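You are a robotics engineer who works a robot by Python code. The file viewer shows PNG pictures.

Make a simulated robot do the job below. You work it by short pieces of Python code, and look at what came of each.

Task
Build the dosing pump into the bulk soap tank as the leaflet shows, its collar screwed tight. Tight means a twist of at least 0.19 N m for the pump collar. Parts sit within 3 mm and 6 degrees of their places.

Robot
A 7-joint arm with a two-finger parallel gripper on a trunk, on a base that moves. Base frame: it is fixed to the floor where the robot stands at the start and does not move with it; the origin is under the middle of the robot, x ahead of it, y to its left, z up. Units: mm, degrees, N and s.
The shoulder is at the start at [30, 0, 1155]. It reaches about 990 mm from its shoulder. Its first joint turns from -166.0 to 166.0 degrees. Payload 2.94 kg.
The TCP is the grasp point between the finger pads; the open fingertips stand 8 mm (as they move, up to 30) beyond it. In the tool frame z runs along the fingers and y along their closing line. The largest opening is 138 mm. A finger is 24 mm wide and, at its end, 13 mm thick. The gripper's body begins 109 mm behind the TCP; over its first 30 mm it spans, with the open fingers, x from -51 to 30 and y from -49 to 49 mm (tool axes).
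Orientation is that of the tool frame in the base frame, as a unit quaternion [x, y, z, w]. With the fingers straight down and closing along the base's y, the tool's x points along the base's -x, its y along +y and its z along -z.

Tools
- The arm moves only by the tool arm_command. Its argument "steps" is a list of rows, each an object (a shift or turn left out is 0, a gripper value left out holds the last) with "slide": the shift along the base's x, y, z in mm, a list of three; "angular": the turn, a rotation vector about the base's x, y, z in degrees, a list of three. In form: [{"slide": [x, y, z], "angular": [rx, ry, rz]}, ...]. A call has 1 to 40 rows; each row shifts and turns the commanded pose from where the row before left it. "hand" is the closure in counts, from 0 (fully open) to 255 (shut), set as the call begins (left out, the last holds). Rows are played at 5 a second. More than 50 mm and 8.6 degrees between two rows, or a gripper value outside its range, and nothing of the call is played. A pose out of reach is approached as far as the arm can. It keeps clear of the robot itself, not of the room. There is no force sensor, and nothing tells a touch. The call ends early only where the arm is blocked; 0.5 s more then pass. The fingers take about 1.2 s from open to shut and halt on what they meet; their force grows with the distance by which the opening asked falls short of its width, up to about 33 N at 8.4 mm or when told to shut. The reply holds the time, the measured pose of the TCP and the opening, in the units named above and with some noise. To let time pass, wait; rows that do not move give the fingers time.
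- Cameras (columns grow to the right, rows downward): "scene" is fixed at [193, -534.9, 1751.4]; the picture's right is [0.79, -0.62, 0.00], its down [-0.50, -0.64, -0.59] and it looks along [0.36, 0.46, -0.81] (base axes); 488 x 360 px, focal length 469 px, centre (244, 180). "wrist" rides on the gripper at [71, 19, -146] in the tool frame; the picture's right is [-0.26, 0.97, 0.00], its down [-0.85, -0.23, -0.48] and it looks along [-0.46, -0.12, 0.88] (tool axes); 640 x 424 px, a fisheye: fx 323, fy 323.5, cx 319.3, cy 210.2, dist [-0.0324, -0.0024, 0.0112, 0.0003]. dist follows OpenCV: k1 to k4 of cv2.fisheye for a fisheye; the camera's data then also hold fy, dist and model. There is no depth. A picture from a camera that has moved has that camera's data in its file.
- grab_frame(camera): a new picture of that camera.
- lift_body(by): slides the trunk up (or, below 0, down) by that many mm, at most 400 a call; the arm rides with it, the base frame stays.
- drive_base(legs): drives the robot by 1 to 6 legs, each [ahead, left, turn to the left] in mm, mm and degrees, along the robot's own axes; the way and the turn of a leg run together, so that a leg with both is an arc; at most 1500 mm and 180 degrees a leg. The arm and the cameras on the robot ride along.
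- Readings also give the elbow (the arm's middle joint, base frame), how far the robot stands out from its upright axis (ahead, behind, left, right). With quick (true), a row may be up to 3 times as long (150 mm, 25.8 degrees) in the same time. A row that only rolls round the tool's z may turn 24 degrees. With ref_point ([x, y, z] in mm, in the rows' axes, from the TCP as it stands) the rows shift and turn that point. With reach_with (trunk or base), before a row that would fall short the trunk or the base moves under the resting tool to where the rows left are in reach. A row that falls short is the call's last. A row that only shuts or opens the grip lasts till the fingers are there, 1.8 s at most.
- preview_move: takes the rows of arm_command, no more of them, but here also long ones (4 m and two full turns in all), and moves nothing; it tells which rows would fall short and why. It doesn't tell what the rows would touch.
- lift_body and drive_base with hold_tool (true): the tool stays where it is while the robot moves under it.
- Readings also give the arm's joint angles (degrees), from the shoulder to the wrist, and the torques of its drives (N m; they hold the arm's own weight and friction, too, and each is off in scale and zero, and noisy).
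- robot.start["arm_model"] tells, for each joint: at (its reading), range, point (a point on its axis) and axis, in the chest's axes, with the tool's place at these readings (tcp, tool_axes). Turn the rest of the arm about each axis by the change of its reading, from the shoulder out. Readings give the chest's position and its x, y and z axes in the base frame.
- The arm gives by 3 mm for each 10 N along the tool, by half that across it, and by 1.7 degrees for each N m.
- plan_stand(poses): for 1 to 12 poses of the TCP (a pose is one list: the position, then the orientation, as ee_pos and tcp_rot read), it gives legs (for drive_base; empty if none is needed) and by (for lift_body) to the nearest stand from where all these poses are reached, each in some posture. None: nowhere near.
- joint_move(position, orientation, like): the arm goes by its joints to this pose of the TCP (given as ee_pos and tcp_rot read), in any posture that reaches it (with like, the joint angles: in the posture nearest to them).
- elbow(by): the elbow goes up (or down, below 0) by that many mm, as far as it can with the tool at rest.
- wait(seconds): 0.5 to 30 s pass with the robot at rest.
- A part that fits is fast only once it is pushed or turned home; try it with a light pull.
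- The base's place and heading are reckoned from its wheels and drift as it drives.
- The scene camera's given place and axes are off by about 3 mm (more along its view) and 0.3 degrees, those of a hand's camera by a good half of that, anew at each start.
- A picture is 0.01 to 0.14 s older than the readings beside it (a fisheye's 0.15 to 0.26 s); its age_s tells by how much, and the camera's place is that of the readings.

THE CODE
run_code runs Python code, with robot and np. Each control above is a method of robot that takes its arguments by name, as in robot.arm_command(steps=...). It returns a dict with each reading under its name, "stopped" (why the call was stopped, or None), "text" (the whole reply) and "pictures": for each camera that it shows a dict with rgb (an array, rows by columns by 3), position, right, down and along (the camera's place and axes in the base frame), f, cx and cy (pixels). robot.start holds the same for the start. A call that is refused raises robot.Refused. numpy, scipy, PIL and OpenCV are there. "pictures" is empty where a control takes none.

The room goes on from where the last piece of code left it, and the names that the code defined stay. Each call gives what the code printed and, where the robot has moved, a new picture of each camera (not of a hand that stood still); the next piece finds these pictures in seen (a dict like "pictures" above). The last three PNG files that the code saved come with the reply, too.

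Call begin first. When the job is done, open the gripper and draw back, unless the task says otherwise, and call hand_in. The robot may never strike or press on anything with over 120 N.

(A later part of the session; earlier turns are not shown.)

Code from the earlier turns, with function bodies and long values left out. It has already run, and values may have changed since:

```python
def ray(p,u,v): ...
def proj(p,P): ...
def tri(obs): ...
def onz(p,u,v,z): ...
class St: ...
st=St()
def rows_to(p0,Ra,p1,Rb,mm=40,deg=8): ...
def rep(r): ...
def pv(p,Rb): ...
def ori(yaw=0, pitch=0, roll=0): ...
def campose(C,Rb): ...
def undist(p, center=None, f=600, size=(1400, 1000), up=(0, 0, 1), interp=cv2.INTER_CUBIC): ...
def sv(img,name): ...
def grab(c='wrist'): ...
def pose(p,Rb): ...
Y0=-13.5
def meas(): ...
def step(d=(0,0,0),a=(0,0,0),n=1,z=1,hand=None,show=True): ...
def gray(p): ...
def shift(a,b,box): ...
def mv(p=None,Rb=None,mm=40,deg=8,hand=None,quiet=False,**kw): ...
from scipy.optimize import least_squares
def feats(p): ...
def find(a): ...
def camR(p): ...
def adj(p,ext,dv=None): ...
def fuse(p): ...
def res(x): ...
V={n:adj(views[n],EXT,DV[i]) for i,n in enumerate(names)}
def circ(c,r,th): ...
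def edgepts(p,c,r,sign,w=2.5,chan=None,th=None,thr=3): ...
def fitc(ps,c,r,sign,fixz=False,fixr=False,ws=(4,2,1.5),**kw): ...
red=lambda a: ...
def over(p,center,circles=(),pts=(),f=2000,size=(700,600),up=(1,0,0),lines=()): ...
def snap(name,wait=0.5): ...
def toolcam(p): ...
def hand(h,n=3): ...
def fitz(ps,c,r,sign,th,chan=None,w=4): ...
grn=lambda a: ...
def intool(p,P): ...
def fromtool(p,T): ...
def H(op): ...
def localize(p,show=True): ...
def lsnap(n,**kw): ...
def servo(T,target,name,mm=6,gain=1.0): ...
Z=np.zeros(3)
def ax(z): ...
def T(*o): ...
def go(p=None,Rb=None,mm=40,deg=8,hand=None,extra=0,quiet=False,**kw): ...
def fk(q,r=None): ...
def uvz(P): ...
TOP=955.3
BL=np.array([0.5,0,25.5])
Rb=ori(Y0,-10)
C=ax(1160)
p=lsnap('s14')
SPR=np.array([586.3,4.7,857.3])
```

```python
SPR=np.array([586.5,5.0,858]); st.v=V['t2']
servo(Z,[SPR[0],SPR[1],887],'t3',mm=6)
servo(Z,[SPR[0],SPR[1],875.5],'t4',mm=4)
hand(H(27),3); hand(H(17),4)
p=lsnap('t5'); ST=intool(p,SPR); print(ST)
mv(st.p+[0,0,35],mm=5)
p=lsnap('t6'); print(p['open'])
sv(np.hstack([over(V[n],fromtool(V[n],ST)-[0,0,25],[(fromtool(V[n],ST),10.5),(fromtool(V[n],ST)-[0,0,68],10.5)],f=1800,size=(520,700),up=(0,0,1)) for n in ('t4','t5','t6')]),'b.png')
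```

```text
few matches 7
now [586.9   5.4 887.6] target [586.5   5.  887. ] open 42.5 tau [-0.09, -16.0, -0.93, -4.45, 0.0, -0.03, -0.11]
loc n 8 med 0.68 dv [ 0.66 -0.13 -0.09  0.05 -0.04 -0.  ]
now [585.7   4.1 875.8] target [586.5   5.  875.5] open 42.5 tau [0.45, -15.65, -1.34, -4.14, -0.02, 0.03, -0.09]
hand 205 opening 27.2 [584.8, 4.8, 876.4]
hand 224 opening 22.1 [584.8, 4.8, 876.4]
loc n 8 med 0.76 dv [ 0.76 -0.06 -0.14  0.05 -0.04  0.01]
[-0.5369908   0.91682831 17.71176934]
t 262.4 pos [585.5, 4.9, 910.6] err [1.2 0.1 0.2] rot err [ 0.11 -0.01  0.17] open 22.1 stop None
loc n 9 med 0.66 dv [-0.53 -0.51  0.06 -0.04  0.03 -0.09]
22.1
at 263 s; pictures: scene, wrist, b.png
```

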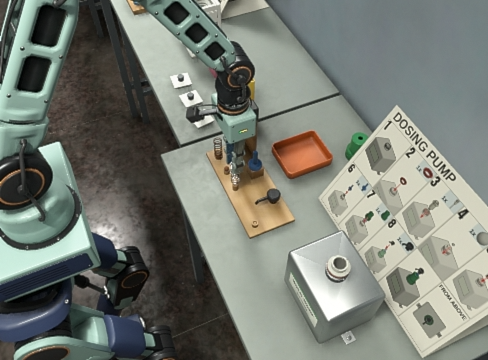

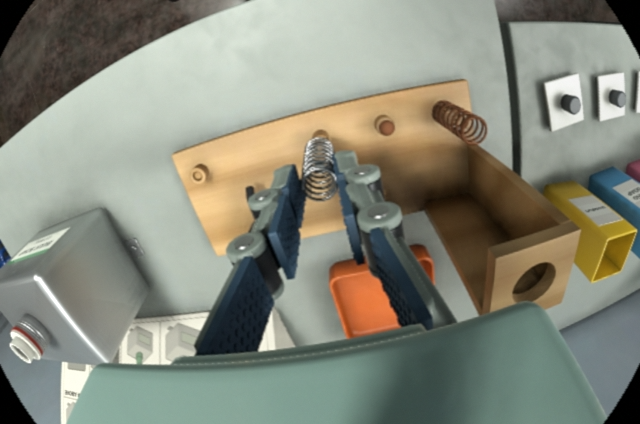

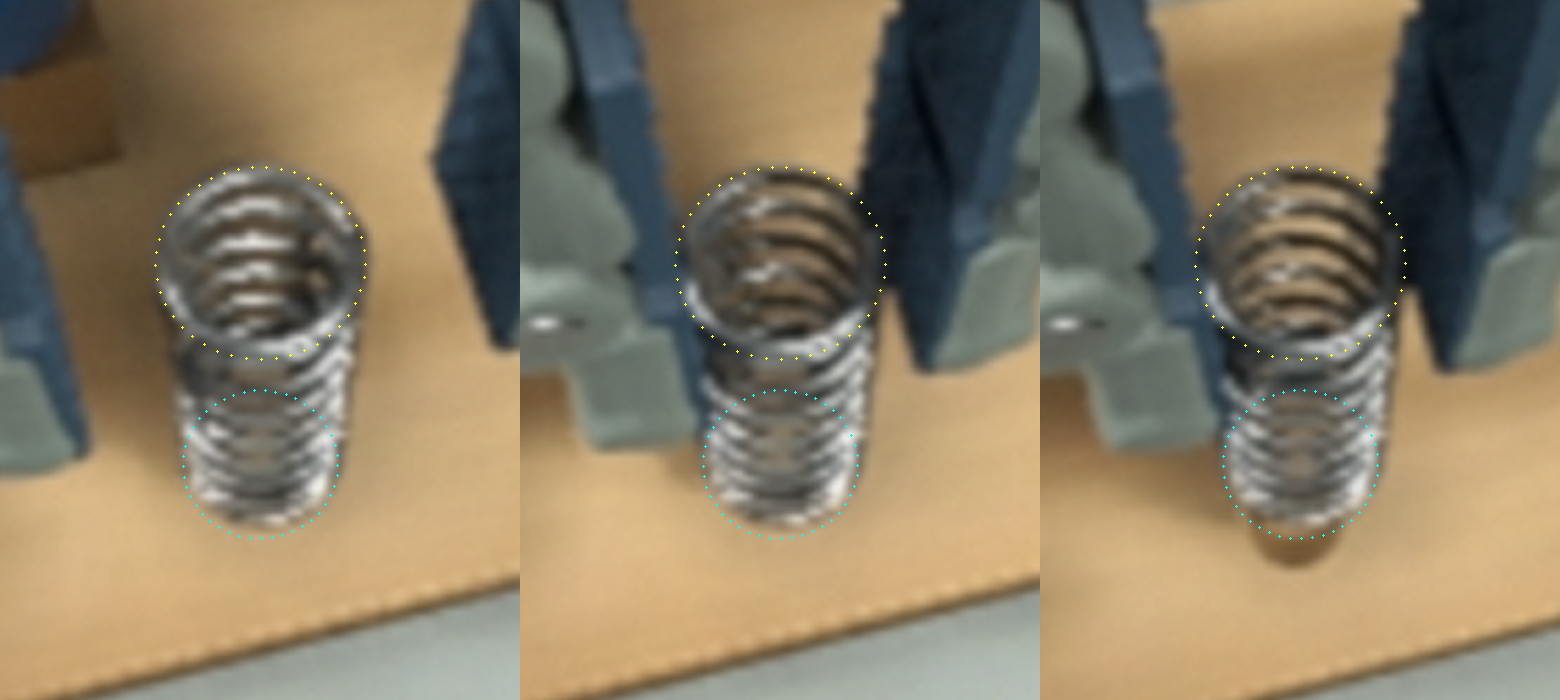

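```python
SB=np.array([-0.8,0.2,86.0])
mv(st.p+[0,0,40],mm=12)
mv([585,-40,1070],mm=25)
mv(ax(1075),mm=25)
st.v=lsnap('t7')
servo(SB,ax(972),'t8',mm=6)
servo(SB,ax(959),'t9',mm=4)
s=grab('scene')
sv(np.hstack([over(V[n],ax(965),[(ax(TOP),12.7),(fromtool(V[n],SB),11)],f=2200,size=(700,700),up=(0,0,1)) for n in ('t8','t9')]),'b.png')
sv(over(s,ax(980),lines=[(ax(955),ax(1030))],f=4000,size=(600,600),up=(0,0,1)),'s.png')
```

```text
t 264.2 pos [585.1, 5.2, 951.1] err [0.8 0.4 0.7] rot err [ 0.11 -0.01  0.17] open 22.1 stop None
t 265.9 pos [584.7, -40.0, 1069.4] err [-0.3  0.  -0.6] rot err [ 0.11 -0.01  0.17] open 22.1 stop None
t 269.1 pos [570.2, -341.0, 1074.4] err [ 0.9  0.2 -0.6] rot err [-0.03 -0.23  0.17] open 22.1 stop None
loc n 129 med 0.37 dv [-0.19 -0.65 -0.05 -0.03  0.07 -0.09]
loc n 128 med 0.38 dv [ 0.16 -0.45  0.45  0.01 -0.01 -0.08]
now [ 569.2 -341.7  972.4] target [ 569.3 -341.2  972. ] open 22.1 tau [-0.3, -19.58, -3.13, -6.71, -0.05, 0.05, -0.09]
loc n 132 med 0.42 dv [-0.29  0.44 -0.11  0.01  0.1  -0.07]
now [ 569.8 -341.1  959.5] target [ 569.3 -341.2  959. ] open 22.1 tau [-0.2, -19.48, -2.95, -7.26, -0.03, 0.03, -0.15]
at 273 s; pictures: scene, wrist, b.png, s.png
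```

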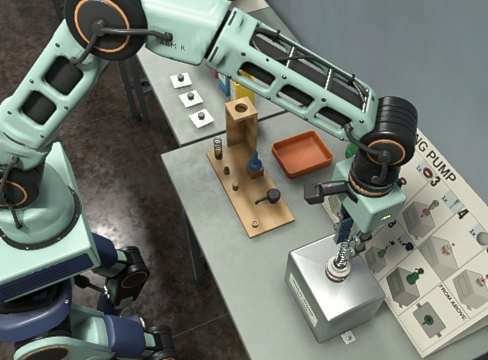

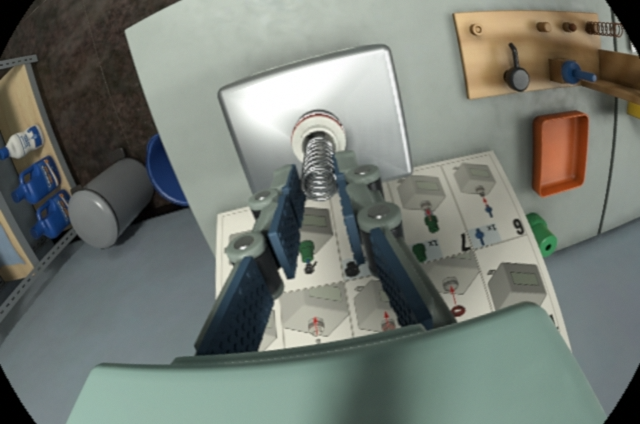

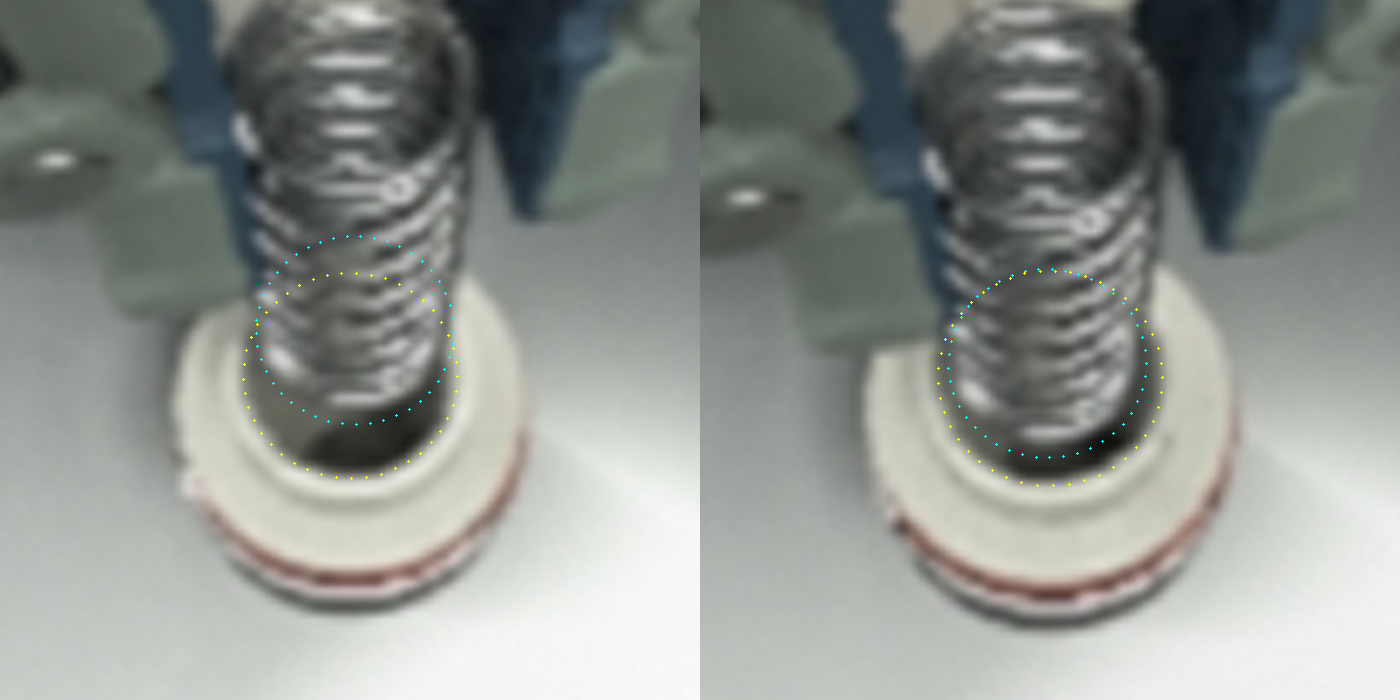

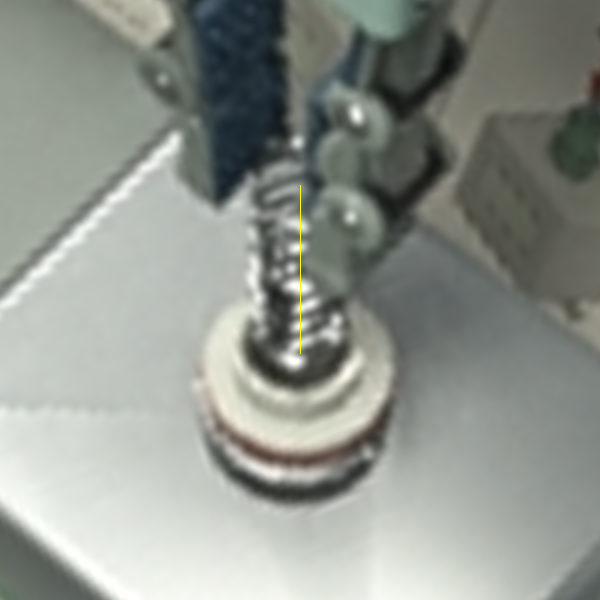

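```python
SB=np.array([-1.3,0.2,86.0])
for i,z in enumerate((950,935,915,907)):
    servo(SB,ax(z),'t1%d'%i,mm=4)
sv(np.hstack([over(V[n],ax(965),[(ax(TOP),12.7),(fromtool(V[n],ST),11)],f=2000,size=(520,700),up=(0,0,1)) for n in ('t10','t11','t13')]),'b.png')
```

```text
loc n 136 med 0.4 dv [ 0.22  0.22 -0.82 -0.    0.08 -0.09]
now [ 569.  -341.5  950.3] target [ 569.3 -341.2  950. ] open 22.1 tau [0.42, -19.73, -2.27, -7.21, -0.03, 0.02, -0.07]
loc n 129 med 0.36 dv [-0.29  0.18 -0.37  0.08  0.08  0.02]
now [ 569.3 -342.1  933.8] target [ 569.3 -341.2  935. ] open 22.1 tau [-0.27, -19.9, -2.98, -7.03, -0.05, 0.0, -0.1]
loc n 117 med 0.52 dv [-0.12 -0.54 -0.09 -0.02  0.07 -0.06]
now [ 569.4 -339.   915.1] target [ 569.3 -341.2  915. ] open 22.1 tau [0.16, -20.45, -2.27, -6.81, -0.01, 0.04, -0.08]
loc n 133 med 0.38 dv [-0.02 -0.43 -0.01  0.02  0.02 -0.08]
now [ 569.9 -342.3  907.2] target [ 569.3 -341.2  907. ] open 22.1 tau [0.1, -20.53, -2.83, -6.43, -0.08, -0.07, -0.01]
at 279 s; pictures: scene, wrist, b.png
```

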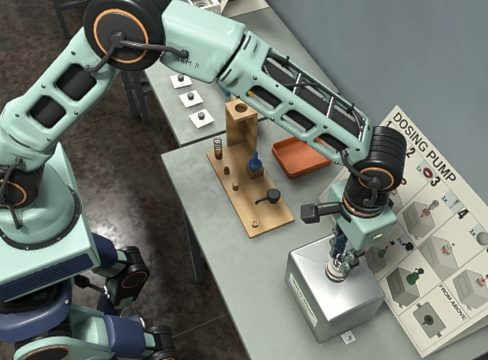

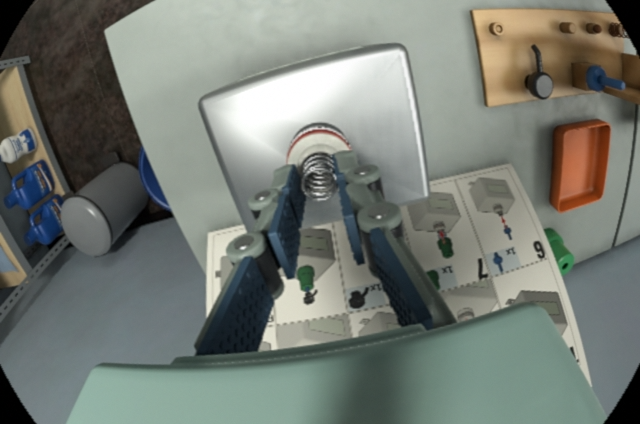

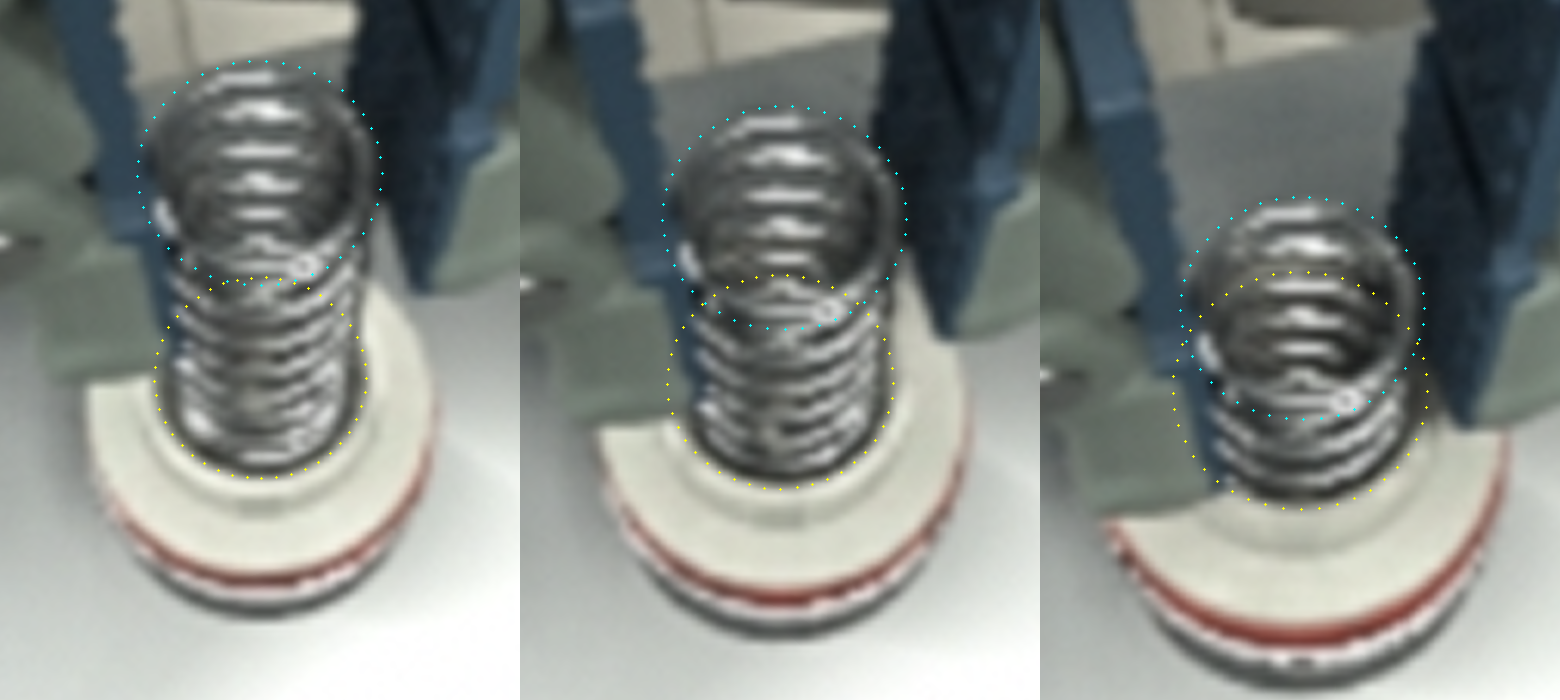

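```python
servo(SB,ax(901),'t14',mm=2)
hand(H(30),4); hand(H(50),3)
mv(st.p+[0,0,30],mm=10); a=lsnap('t15')
mv([525,-330,1015],ori(Y0,35),mm=20); b=lsnap('t16'); print(st.r['joint angles'])
sv(np.hstack([over(V[n],ax(960),[(ax(TOP),12.7),(ax(965),10.5)],f=2200,size=(700,700),up=(0,0,1)) for n in ('t15','t16')]),'b.png')
```

```text
loc n 122 med 0.41 dv [ 0.47 -0.61 -0.03  0.01  0.05 -0.05]
now [ 569.6 -341.1  904.7] target [ 569.3 -341.2  901. ] open 22.1 tau [-0.21, -16.67, -2.12, -4.47, 0.11, 0.1, -0.12]
hand 200 opening 29.1 [567.6, -339.6, 987.2]
hand 163 opening 49.3 [567.6, -339.5, 987.3]
t 284.3 pos [568.7, -338.9, 1017.0] err [2.  0.7 0. ] rot err [0.   0.   0.06] open 49.3 stop None
loc n 141 med 0.37 dv [-0.49 -0.47  0.37 -0.04  0.03  0.04]
t 286.3 pos [525.4, -328.7, 1013.3] err [ 0.4  1.3 -1.7] rot err [-0.19 -0.02 -0.05] open 49.3 stop None
loc n 110 med 0.37 dv [-0.15 -0.62  0.4  -0.11 -0.05 -0.1 ]
[51.1, 19.5, 4.5, 120.7, 60.3, 27.2, -99.0]
at 287 s; pictures: scene, wrist, b.png
```

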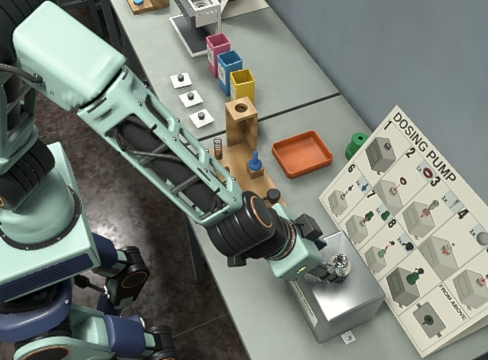

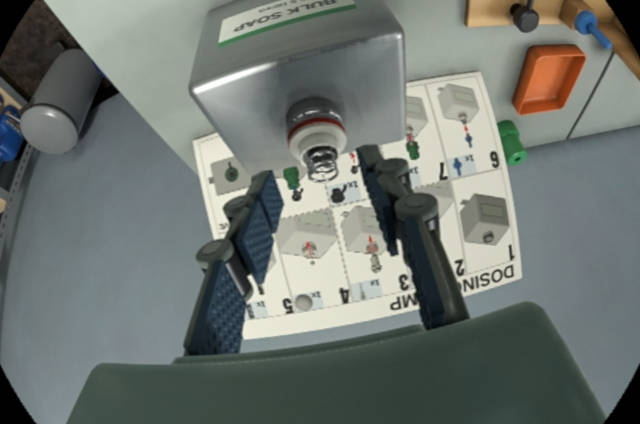

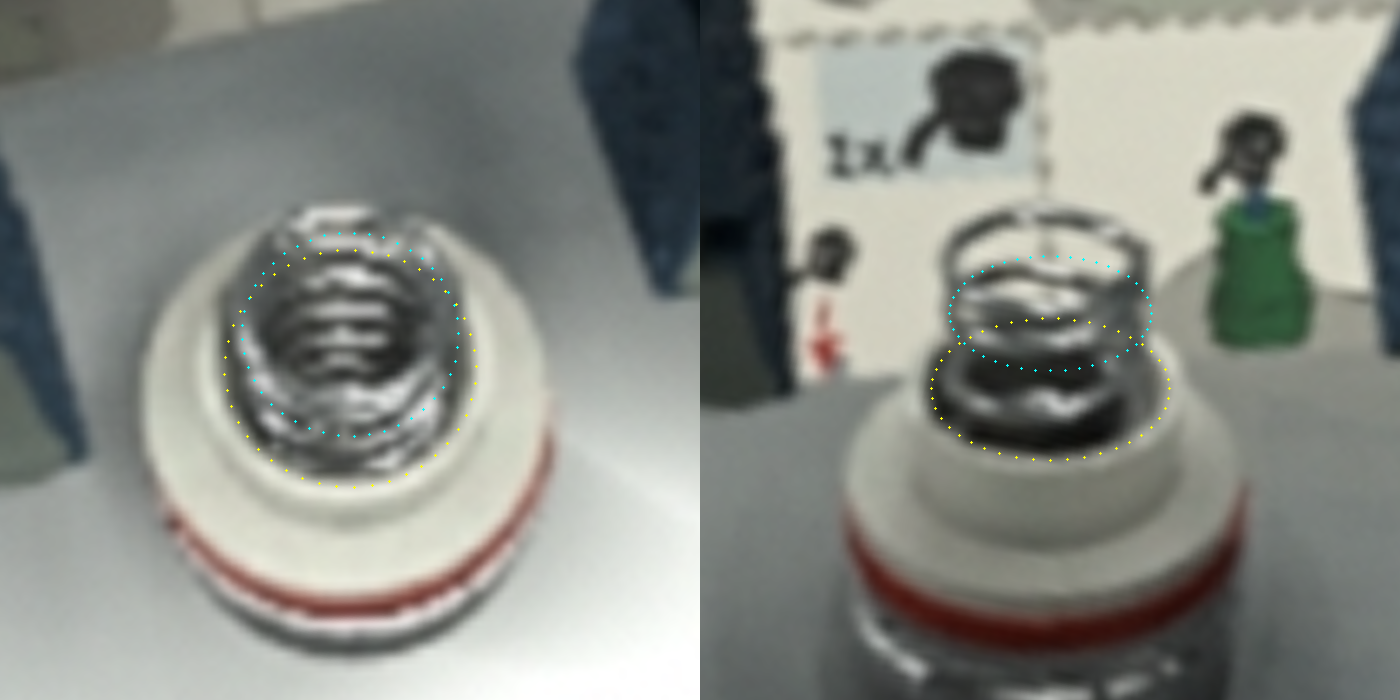

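```python
for n in ('t15','t16'): V[n+'u']=undist(V[n],ax(960),f=2200,size=(700,700),up=(0,0,1))
print('spring top',T(('t15',341,306),('t16',346,258)))
PIS=np.array([650.9,10.4,884])
mv([560,-270,1060],ori(Y0,10),mm=25)
mv([PIS[0],PIS[1]-20,990],ori(Y0+30),hand=H(70))
mv([PIS[0],PIS[1],950],ori(Y0+90),mm=15); a=lsnap('u0')
print(st.r['joint angles'])
mv([PIS[0]-10,PIS[1]-30,930],ori(Y0+60,25),mm=15); b=lsnap('u1')
print(st.r['joint angles'])
blu=lambda a:a[...,2]-a[...,0]
for n in ('u0','u1'): V[n+'u']=undist(V[n],PIS-[0,0,40],f=2000,size=(700,800),up=(0,0,1))
sv(np.hstack([over(V[n],PIS-[0,0,40],[(PIS-[0,0,4],5),(PIS-[0,0,52],15),(PIS-[0,0,64],15)],f=2000,size=(700,800),up=(0,0,1)) for n in ('u0','u1')]),'b.png')
```

```text
spring top (array([ 570. , -340.8,  971.2]), [0.2, 0.2])
t 288.2 pos [559.3, -270.5, 1060.9] err [-0.7 -0.5  0.9] rot err [-0.16  0.19 -0.24] open 49.3 stop None
t 290.3 pos [652.5, -11.0, 989.6] err [ 1.6 -1.4 -0.4] rot err [ 0.    0.   -0.06] open 69.2 stop None
t 292.4 pos [653.2, 8.9, 950.7] err [ 2.3 -1.5  0.7] rot err [-0.23  0.11  0.1 ] open 69.2 stop None
loc n 29 med 0.3 dv [-0.52  0.34 -0.25  0.09  0.06 -0.08]
[1.4, 30.9, 11.5, 105.4, -8.6, 44.7, -75.1]
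t 294.4 pos [642.6, -20.3, 929.9] err [ 1.7 -0.7 -0.1] rot err [-0.01 -0.02 -0.15] open 69.2 stop None
loc n 37 med 0.49 dv [ 0.6   0.21  0.41  0.01 -0.08 -0.06]
[31.9, 31.7, 27.0, 118.7, 22.9, 25.1, -89.5]
at 295 s; pictures: scene, wrist, b.png
```

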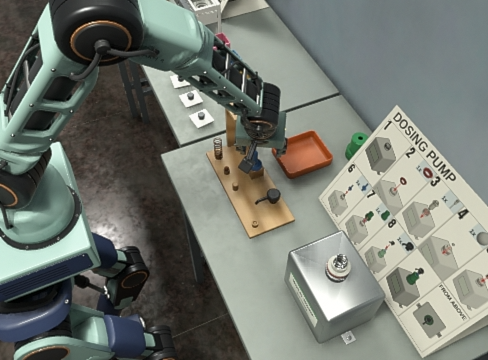

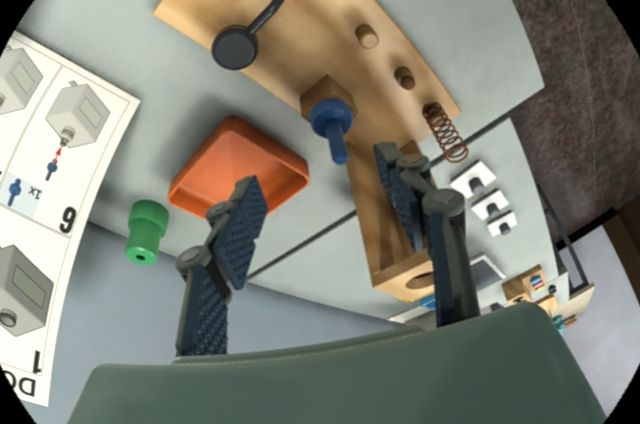

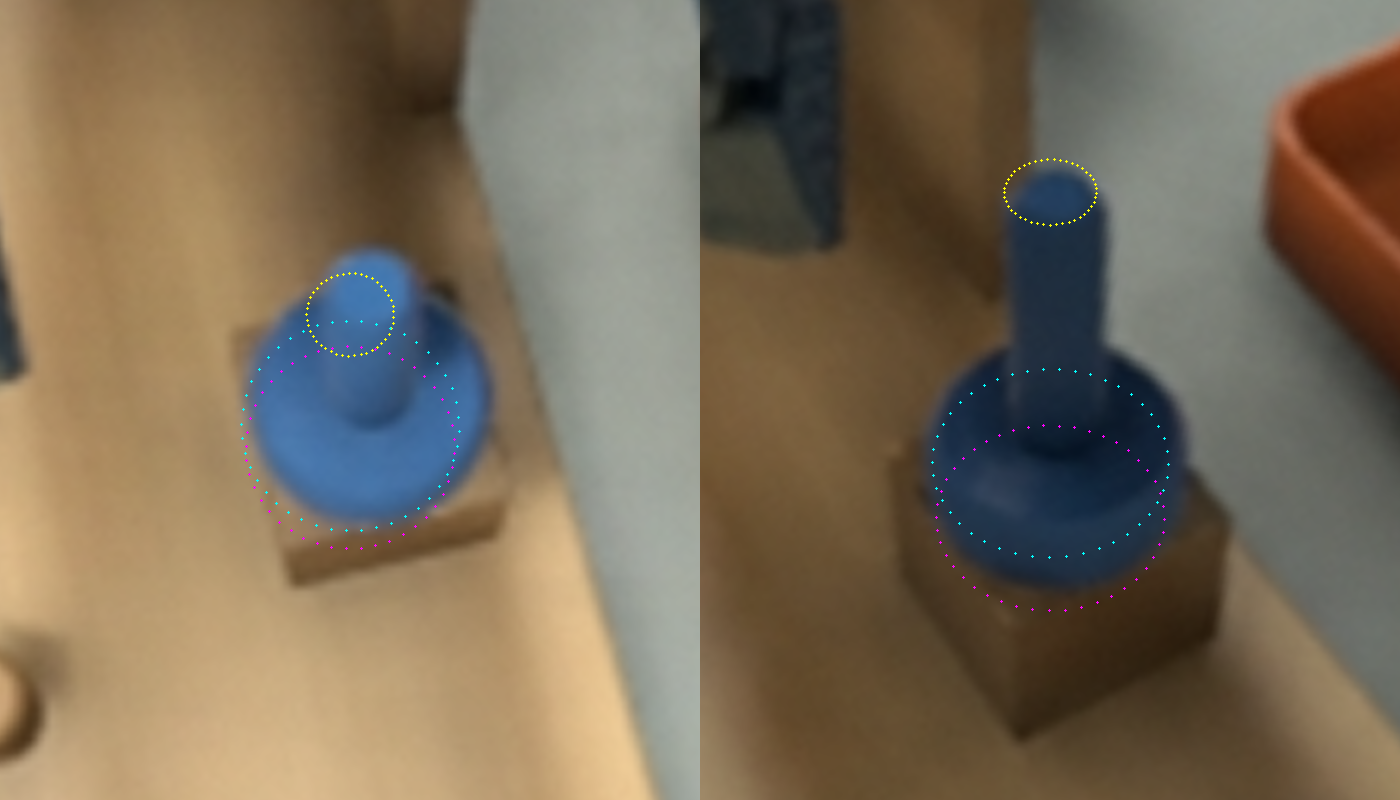

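```python
print('tip',T(('u0',371,290),('u1',356,200)))
print('tip',T(('u0',371,290),('u1',356,200),('s1',148,58)))
def farth(p,c,half=80):
    a=np.degrees(np.arctan2(c[1]-p['position'][1],c[0]-p['position'][0])); return a
def fitc2(ps,c,r,sign,rel,chan,fixz=False,ws=(3,2,1.5)):
    c=np.array(c,float)
    for w in ws:
        rays=[ray(p,*uv) for p in ps for uv in edgepts(p,c,r,sign,w,chan=chan,th=farth(p,c)+np.asarray(rel))]
        O=np.array([a for a,b in rays]);D=np.array([b for a,b in rays])
        def f(y):
            z=c[2] if fixz else y[2]; P=O+D*((z-O[:,2])/D[:,2])[:,None]
            return np.hypot(P[:,0]-y[0],P[:,1]-y[1])-y[3]
        s=least_squares(f,[*c,r],loss='cauchy',f_scale=0.3)
        c=np.array([s.x[0],s.x[1],c[2] if fixz else s.x[2]]); r=s.x[3]
    print('c',c.round(2),'d',round(2*r,2),'n',len(O),'mad',np.median(np.abs(s.fun)).round(2)); return c,r
ps=[V[n] for n in ('u0','u1','s1','s3','b1','b2','b4')]
ct,rt=fitc2(ps,[653,12,833],16,-1,np.r_[np.arange(35,91,5),np.arange(-90,-34,5)],blu)
cb,rb=fitc2(ps,[653,12,824],16,-1,np.arange(95,266,5),blu)
sv(np.hstack([over(V[n],PIS-[0,0,40],[(ct,rt),(cb,rb),([cb[0],cb[1],877],5.5)],f=2000,size=(520,800),up=(0,0,1)) for n in ('u0','u1','b4')]),'b.png')
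```

```text
tip (array([655.7,  14.1, 872.6]), [0.0, 0.0])
tip (array([655.3,  13.2, 873.6]), [0.6, 0.4, 0.8])
c [655.65  13.62 829.96] d 33.01 n 168 mad 0.21
c [655.81  13.38 820.15] d 33.2 n 245 mad 0.11
at 295 s; pictures: b.png
```

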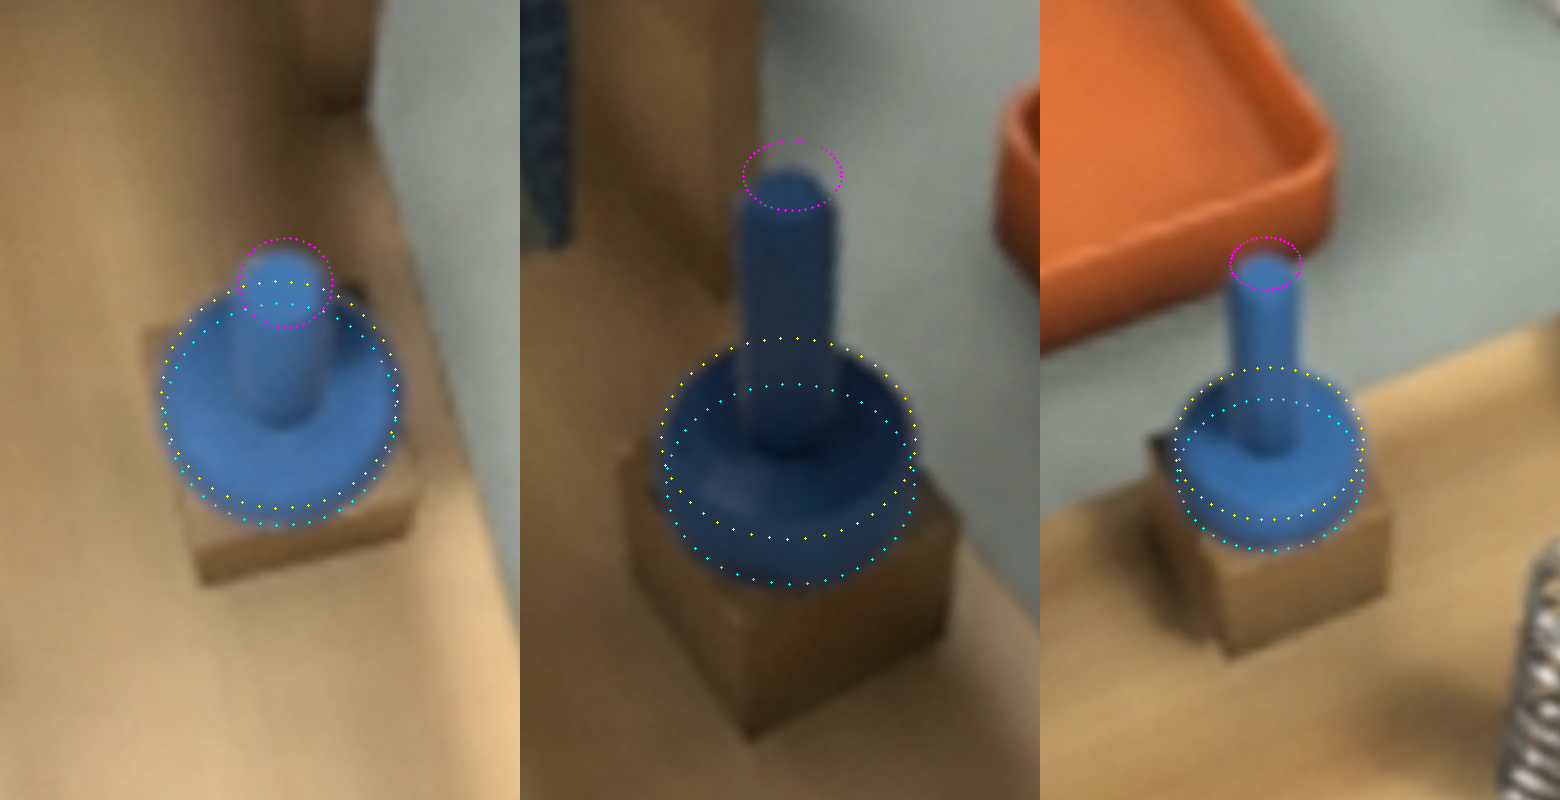

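```python
PIS=np.array([655.6,13.5,875]); Rg=ori(Y0+90)
mv([650,0,960],ori(Y0+80,5),hand=H(34),mm=15)
mv([PIS[0]-1,PIS[1]+1,925],Rg,mm=12); st.v=lsnap('u2')
servo(Z,[PIS[0],PIS[1],900],'u3',mm=6)
servo(Z,[PIS[0],PIS[1],882],'u4',mm=5)
p=st.v
sv(np.hstack([over(V[n],PIS-[0,0,30],[(ct,rt),(cb,rb)],[PIS,fromtool(V[n],intool(V[n],PIS)*[0,0,1])],f=2000,size=(700,800),up=(0,0,1)) for n in ('u3','u4')]),'b.png')
```

```text
t 296.2 pos [651.6, -0.9, 961.8] err [ 1.6 -0.9  1.8] rot err [-0.11 -0.   -0.27] open 34.4 stop None
t 297.5 pos [657.0, 14.8, 924.1] err [ 2.4  0.3 -0.9] rot err [ 0.23 -0.11  0.01] open 34.4 stop None
loc n 20 med 0.32 dv [ 0.02 -0.01  0.24 -0.01 -0.04 -0.03]
loc n 11 med 0.42 dv [-0.29 -0.37  0.06  0.01 -0.03 -0.08]
now [655.4  12.4 900.6] target [655.6  13.5 900. ] open 34.4 tau [-0.18, -18.04, 0.72, -5.26, 0.06, 0.0, -0.1]
few matches 4
now [655.9  13.2 882.3] target [655.6  13.5 882. ] open 34.4 tau [-0.28, -18.78, 0.99, -4.66, -0.05, -0.02, -0.08]
at 302 s; pictures: scene, wrist, b.png
```

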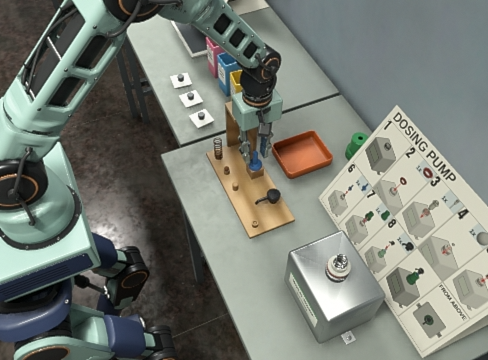

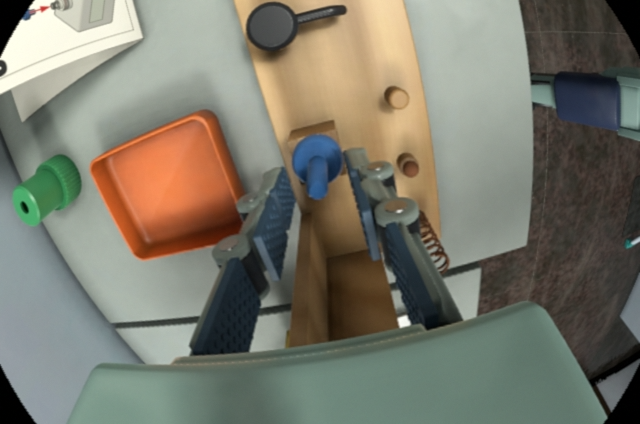

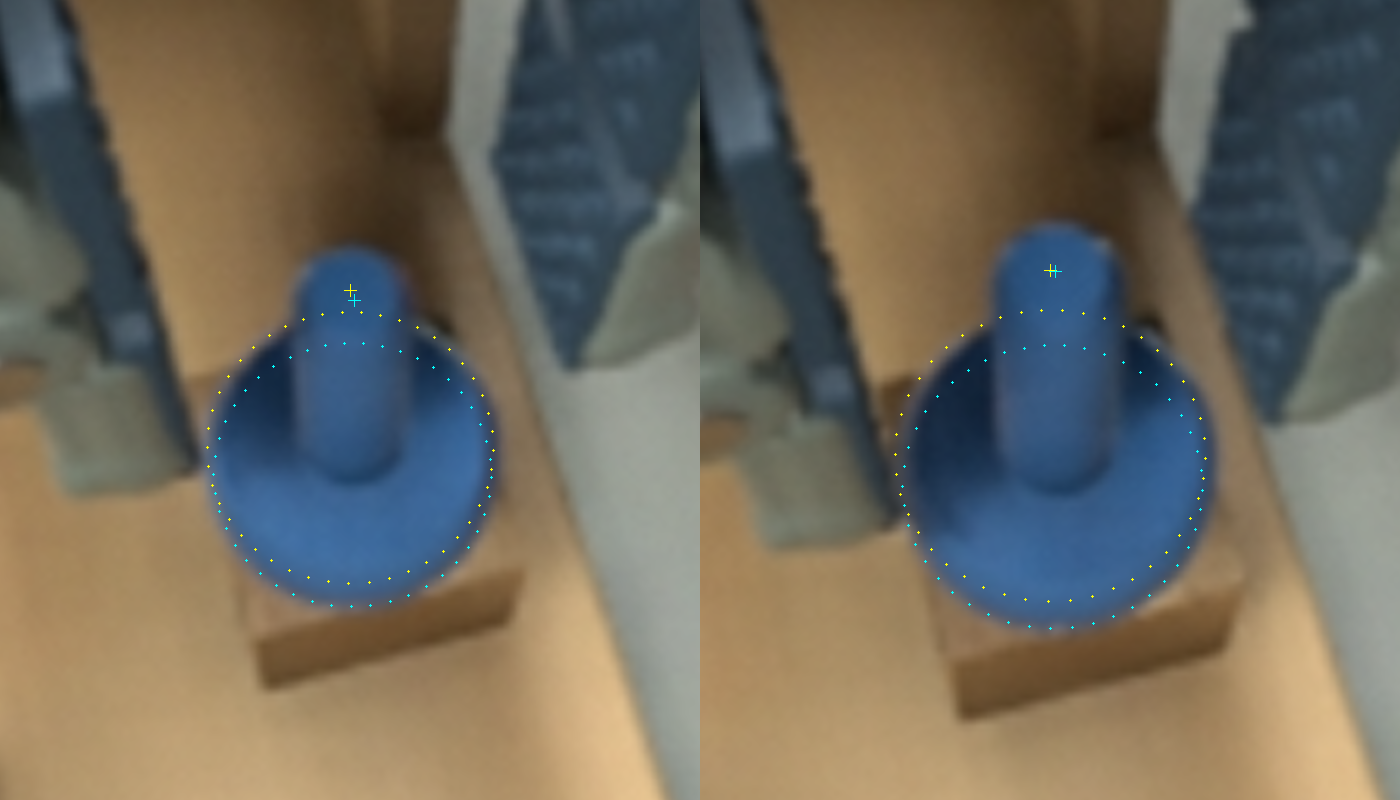

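```python
hand(H(17),3); hand(H(6),4)
p=lsnap('u5'); PT=intool(p,PIS); print(PT)
mv(st.p+[0,0,40],mm=5)
mv(st.p+[0,0,40],mm=12)
p=lsnap('u6'); print(p['open'])
s=grab('scene')
c,_=fitc2([p],fromtool(p,[0,0,PT[2]+55]),16.5,-1,np.arange(95,266,5),blu,fixz=True); print(intool(p,c))
sv(np.hstack([over(p,fromtool(p,PT)-[0,0,30],[(fromtool(p,[0,0,PT[2]+55]),16.5)],f=2000,size=(700,800),up=(0,0,1)),over(s,fromtool(p,PT)-[0,0,30],pts=[fromtool(p,PT)-[0,0,z] for z in (55,65,75,85)],f=5000,size=(700,800),up=(0,0,1))]),'b.png')
```

```text
hand 224 opening 16.4 [655.0, 13.6, 882.4]
hand 244 opening 11.9 [655.0, 13.6, 882.3]
few matches 5
[-0.18501231  0.44561348  7.19366378]
t 306.6 pos [655.8, 14.4, 920.7] err [ 2.6 -0.9 -1.4] rot err [ 0.32 -0.04  0.01] open 11.9 stop None
t 307.8 pos [655.1, 14.6, 961.9] err [ 1.9 -0.7 -0.2] rot err [ 0.14 -0.18  0.01] open 11.9 stop None
loc n 30 med 0.45 dv [-0.12 -0.19  0.4  -0.04 -0.01 -0.  ]
11.9
c [654.73  13.81 899.83] d 33.05 n 35 mad 0.1
[ 0.29589098  0.50152461 62.19277859]
at 308 s; pictures: scene, wrist, b.png
```

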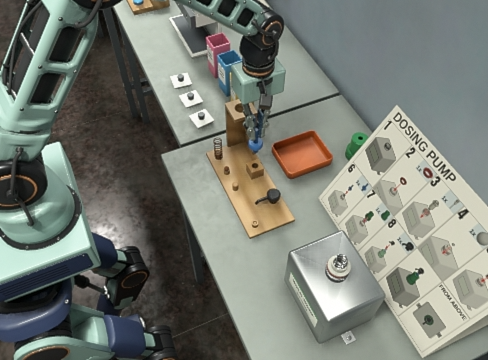

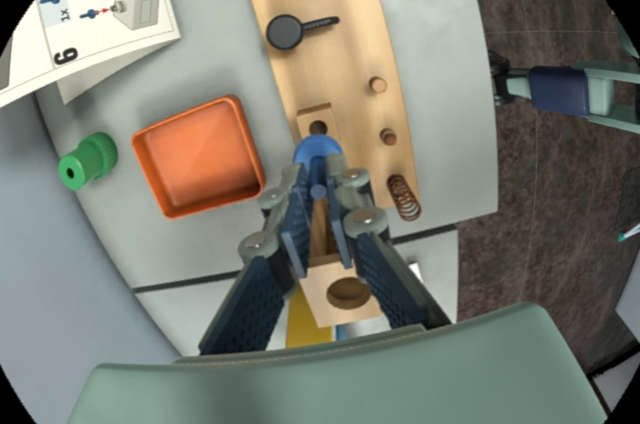

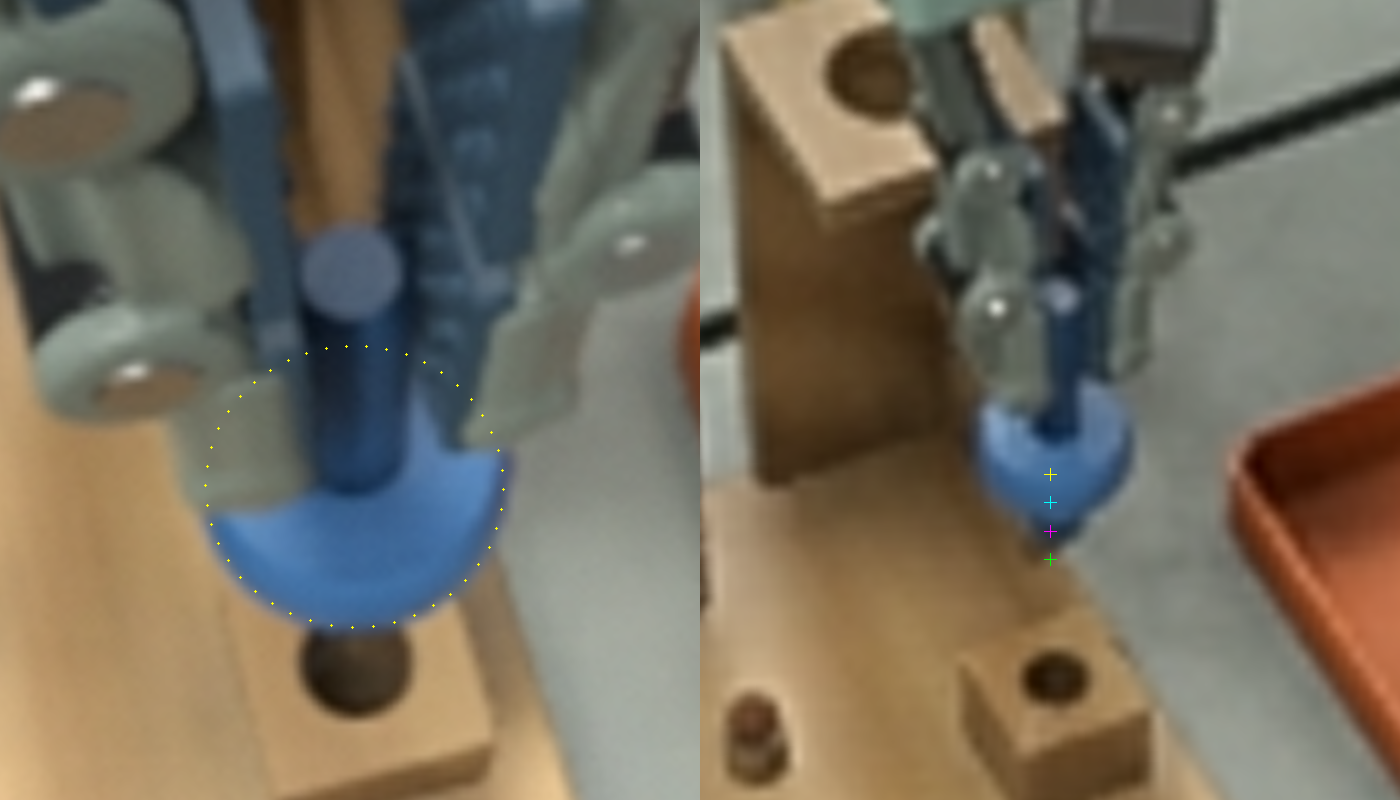

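```python
PB=np.array([0.1,0.3,82.7]); PD=np.array([0.1,0.3,62.7]); SP=np.array([569.8,-340.9,0])
mv([640,-20,1090],ori(Y0+70),mm=25)
mv(SP+[0,0,1110],ori(Y0),mm=25)
st.v=lsnap('u7')
servo(PB,SP+[0,0,995],'u8',mm=7)
servo(PB,SP+[0,0,977],'u9',mm=5)
s=grab('scene')
sv(np.hstack([over(V[n],ax(970),[(SP+[0,0,971.2],10.5),(fromtool(V[n],PD),16.5)],f=2200,size=(520,700),up=(0,0,1)) for n in ('u7','u8','u9')]),'b.png')
sv(over(s,ax(980),lines=[(ax(955),ax(1030))],f=4000,size=(600,600),up=(0,0,1)),'s.png')
```

```text
t 310.2 pos [641.6, -22.0, 1089.3] err [ 1.6 -2.  -0.7] rot err [ 0.21 -0.15 -0.19] open 11.9 stop None
t 313.8 pos [572.9, -341.8, 1108.9] err [ 3.1 -0.9 -1.1] rot err [-0.13 -0.1   0.06] open 11.9 stop None
loc n 111 med 0.39 dv [ 0.2  -0.11 -0.1  -0.01  0.02 -0.02]
loc n 129 med 0.45 dv [ 0.1  -0.37  0.83 -0.03  0.02 -0.03]
now [ 568.2 -341.   995.1] target [ 569.8 -340.9  995. ] open 11.9 tau [-0.21, -19.25, -1.65, -7.44, 0.05, -0.03, -0.07]
loc n 129 med 0.43 dv [-0.59 -0.82  0.67 -0.03  0.02 -0.06]
now [ 570.5 -341.8  976.7] target [ 569.8 -340.9  977. ] open 11.9 tau [-0.23, -19.9, -1.66, -6.93, -0.01, 0.04, -0.12]
at 318 s; pictures: scene, wrist, b.png, s.png
```

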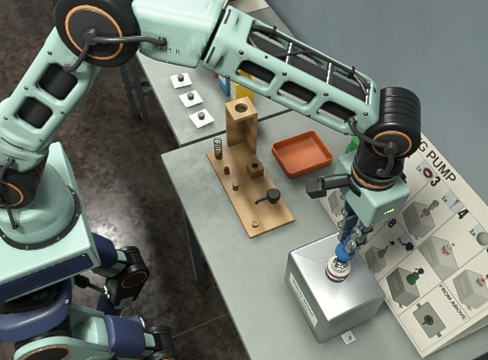

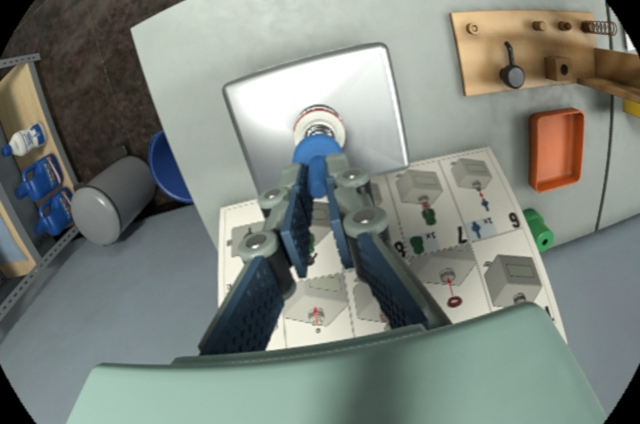

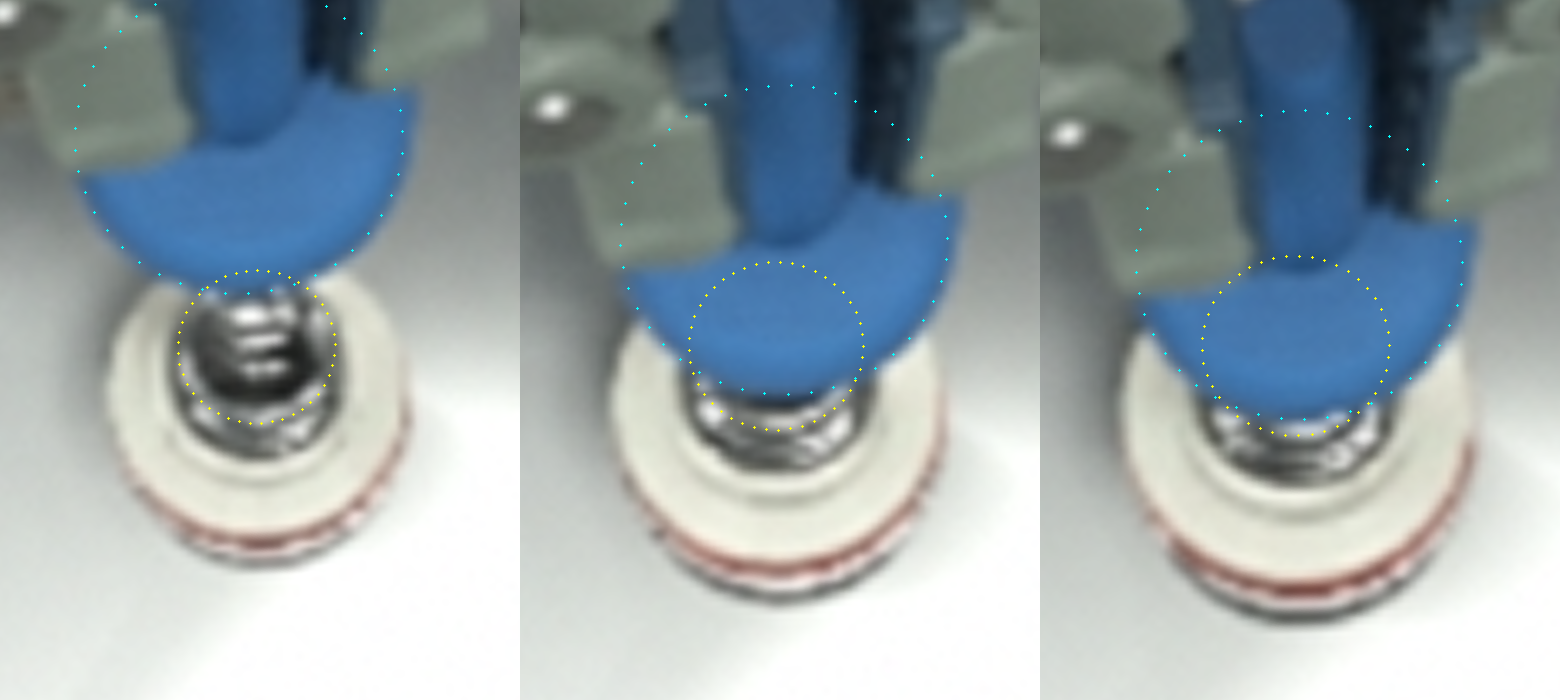

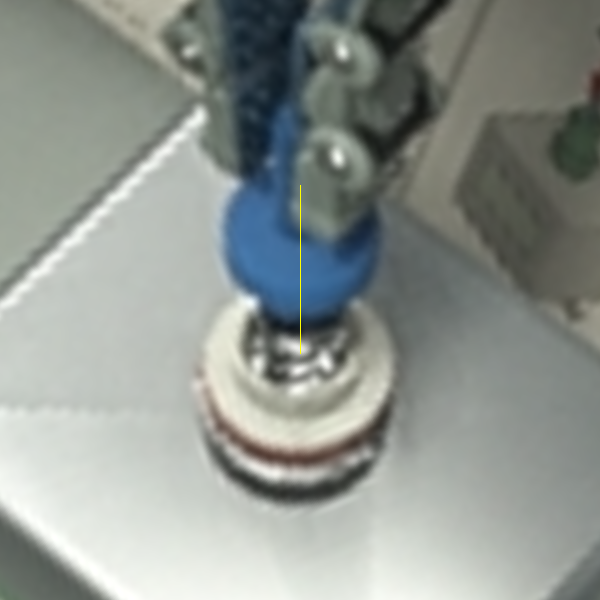

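```python
for i,z in enumerate((973.5,968,961,954.5)):
    servo(PB,SP+[0,0,z],'u1%d'%i,mm=2.5,gain=0.6)
s=grab('scene')
sv(np.hstack([over(V[n],ax(970),[(SP+[0,0,971.2],10.5),(fromtool(V[n],PD),16.5)],f=2200,size=(520,700),up=(0,0,1)) for n in ('u11','u12','u13')]),'b.png')
sv(over(s,ax(980),lines=[(ax(955),ax(1030))],f=4000,size=(600,600),up=(0,0,1)),'s.png')
```

```text
loc n 113 med 0.43 dv [ 0.1  -0.1   0.27 -0.03  0.03  0.04]
now [ 570.5 -342.1  974.2] target [ 569.8 -340.9  973.5] open 11.9 tau [0.27, -20.0, -1.39, -6.85, 0.01, 0.0, -0.08]
loc n 144 med 0.43 dv [ 0.02  0.25  0.18 -0.02  0.06 -0.01]
now [ 569.2 -341.   966.7] target [ 569.8 -340.9  968. ] open 11.9 tau [0.05, -19.64, -1.32, -6.95, 0.0, 0.03, -0.05]
loc n 143 med 0.46 dv [-0.33 -0.04  0.   -0.02  0.06  0.03]
now [ 569.8 -340.5  961.9] target [ 569.8 -340.9  961. ] open 11.9 tau [0.31, -19.91, -2.08, -7.29, -0.06, 0.06, -0.11]
loc n 128 med 0.41 dv [-0.34 -0.42  0.38 -0.06  0.02  0.01]
now [ 569.5 -340.3  954.5] target [ 569.8 -340.9  954.5] open 11.9 tau [0.07, -20.05, -1.36, -6.77, -0.06, -0.03, -0.03]
at 323 s; pictures: scene, wrist, b.png, s.png
```

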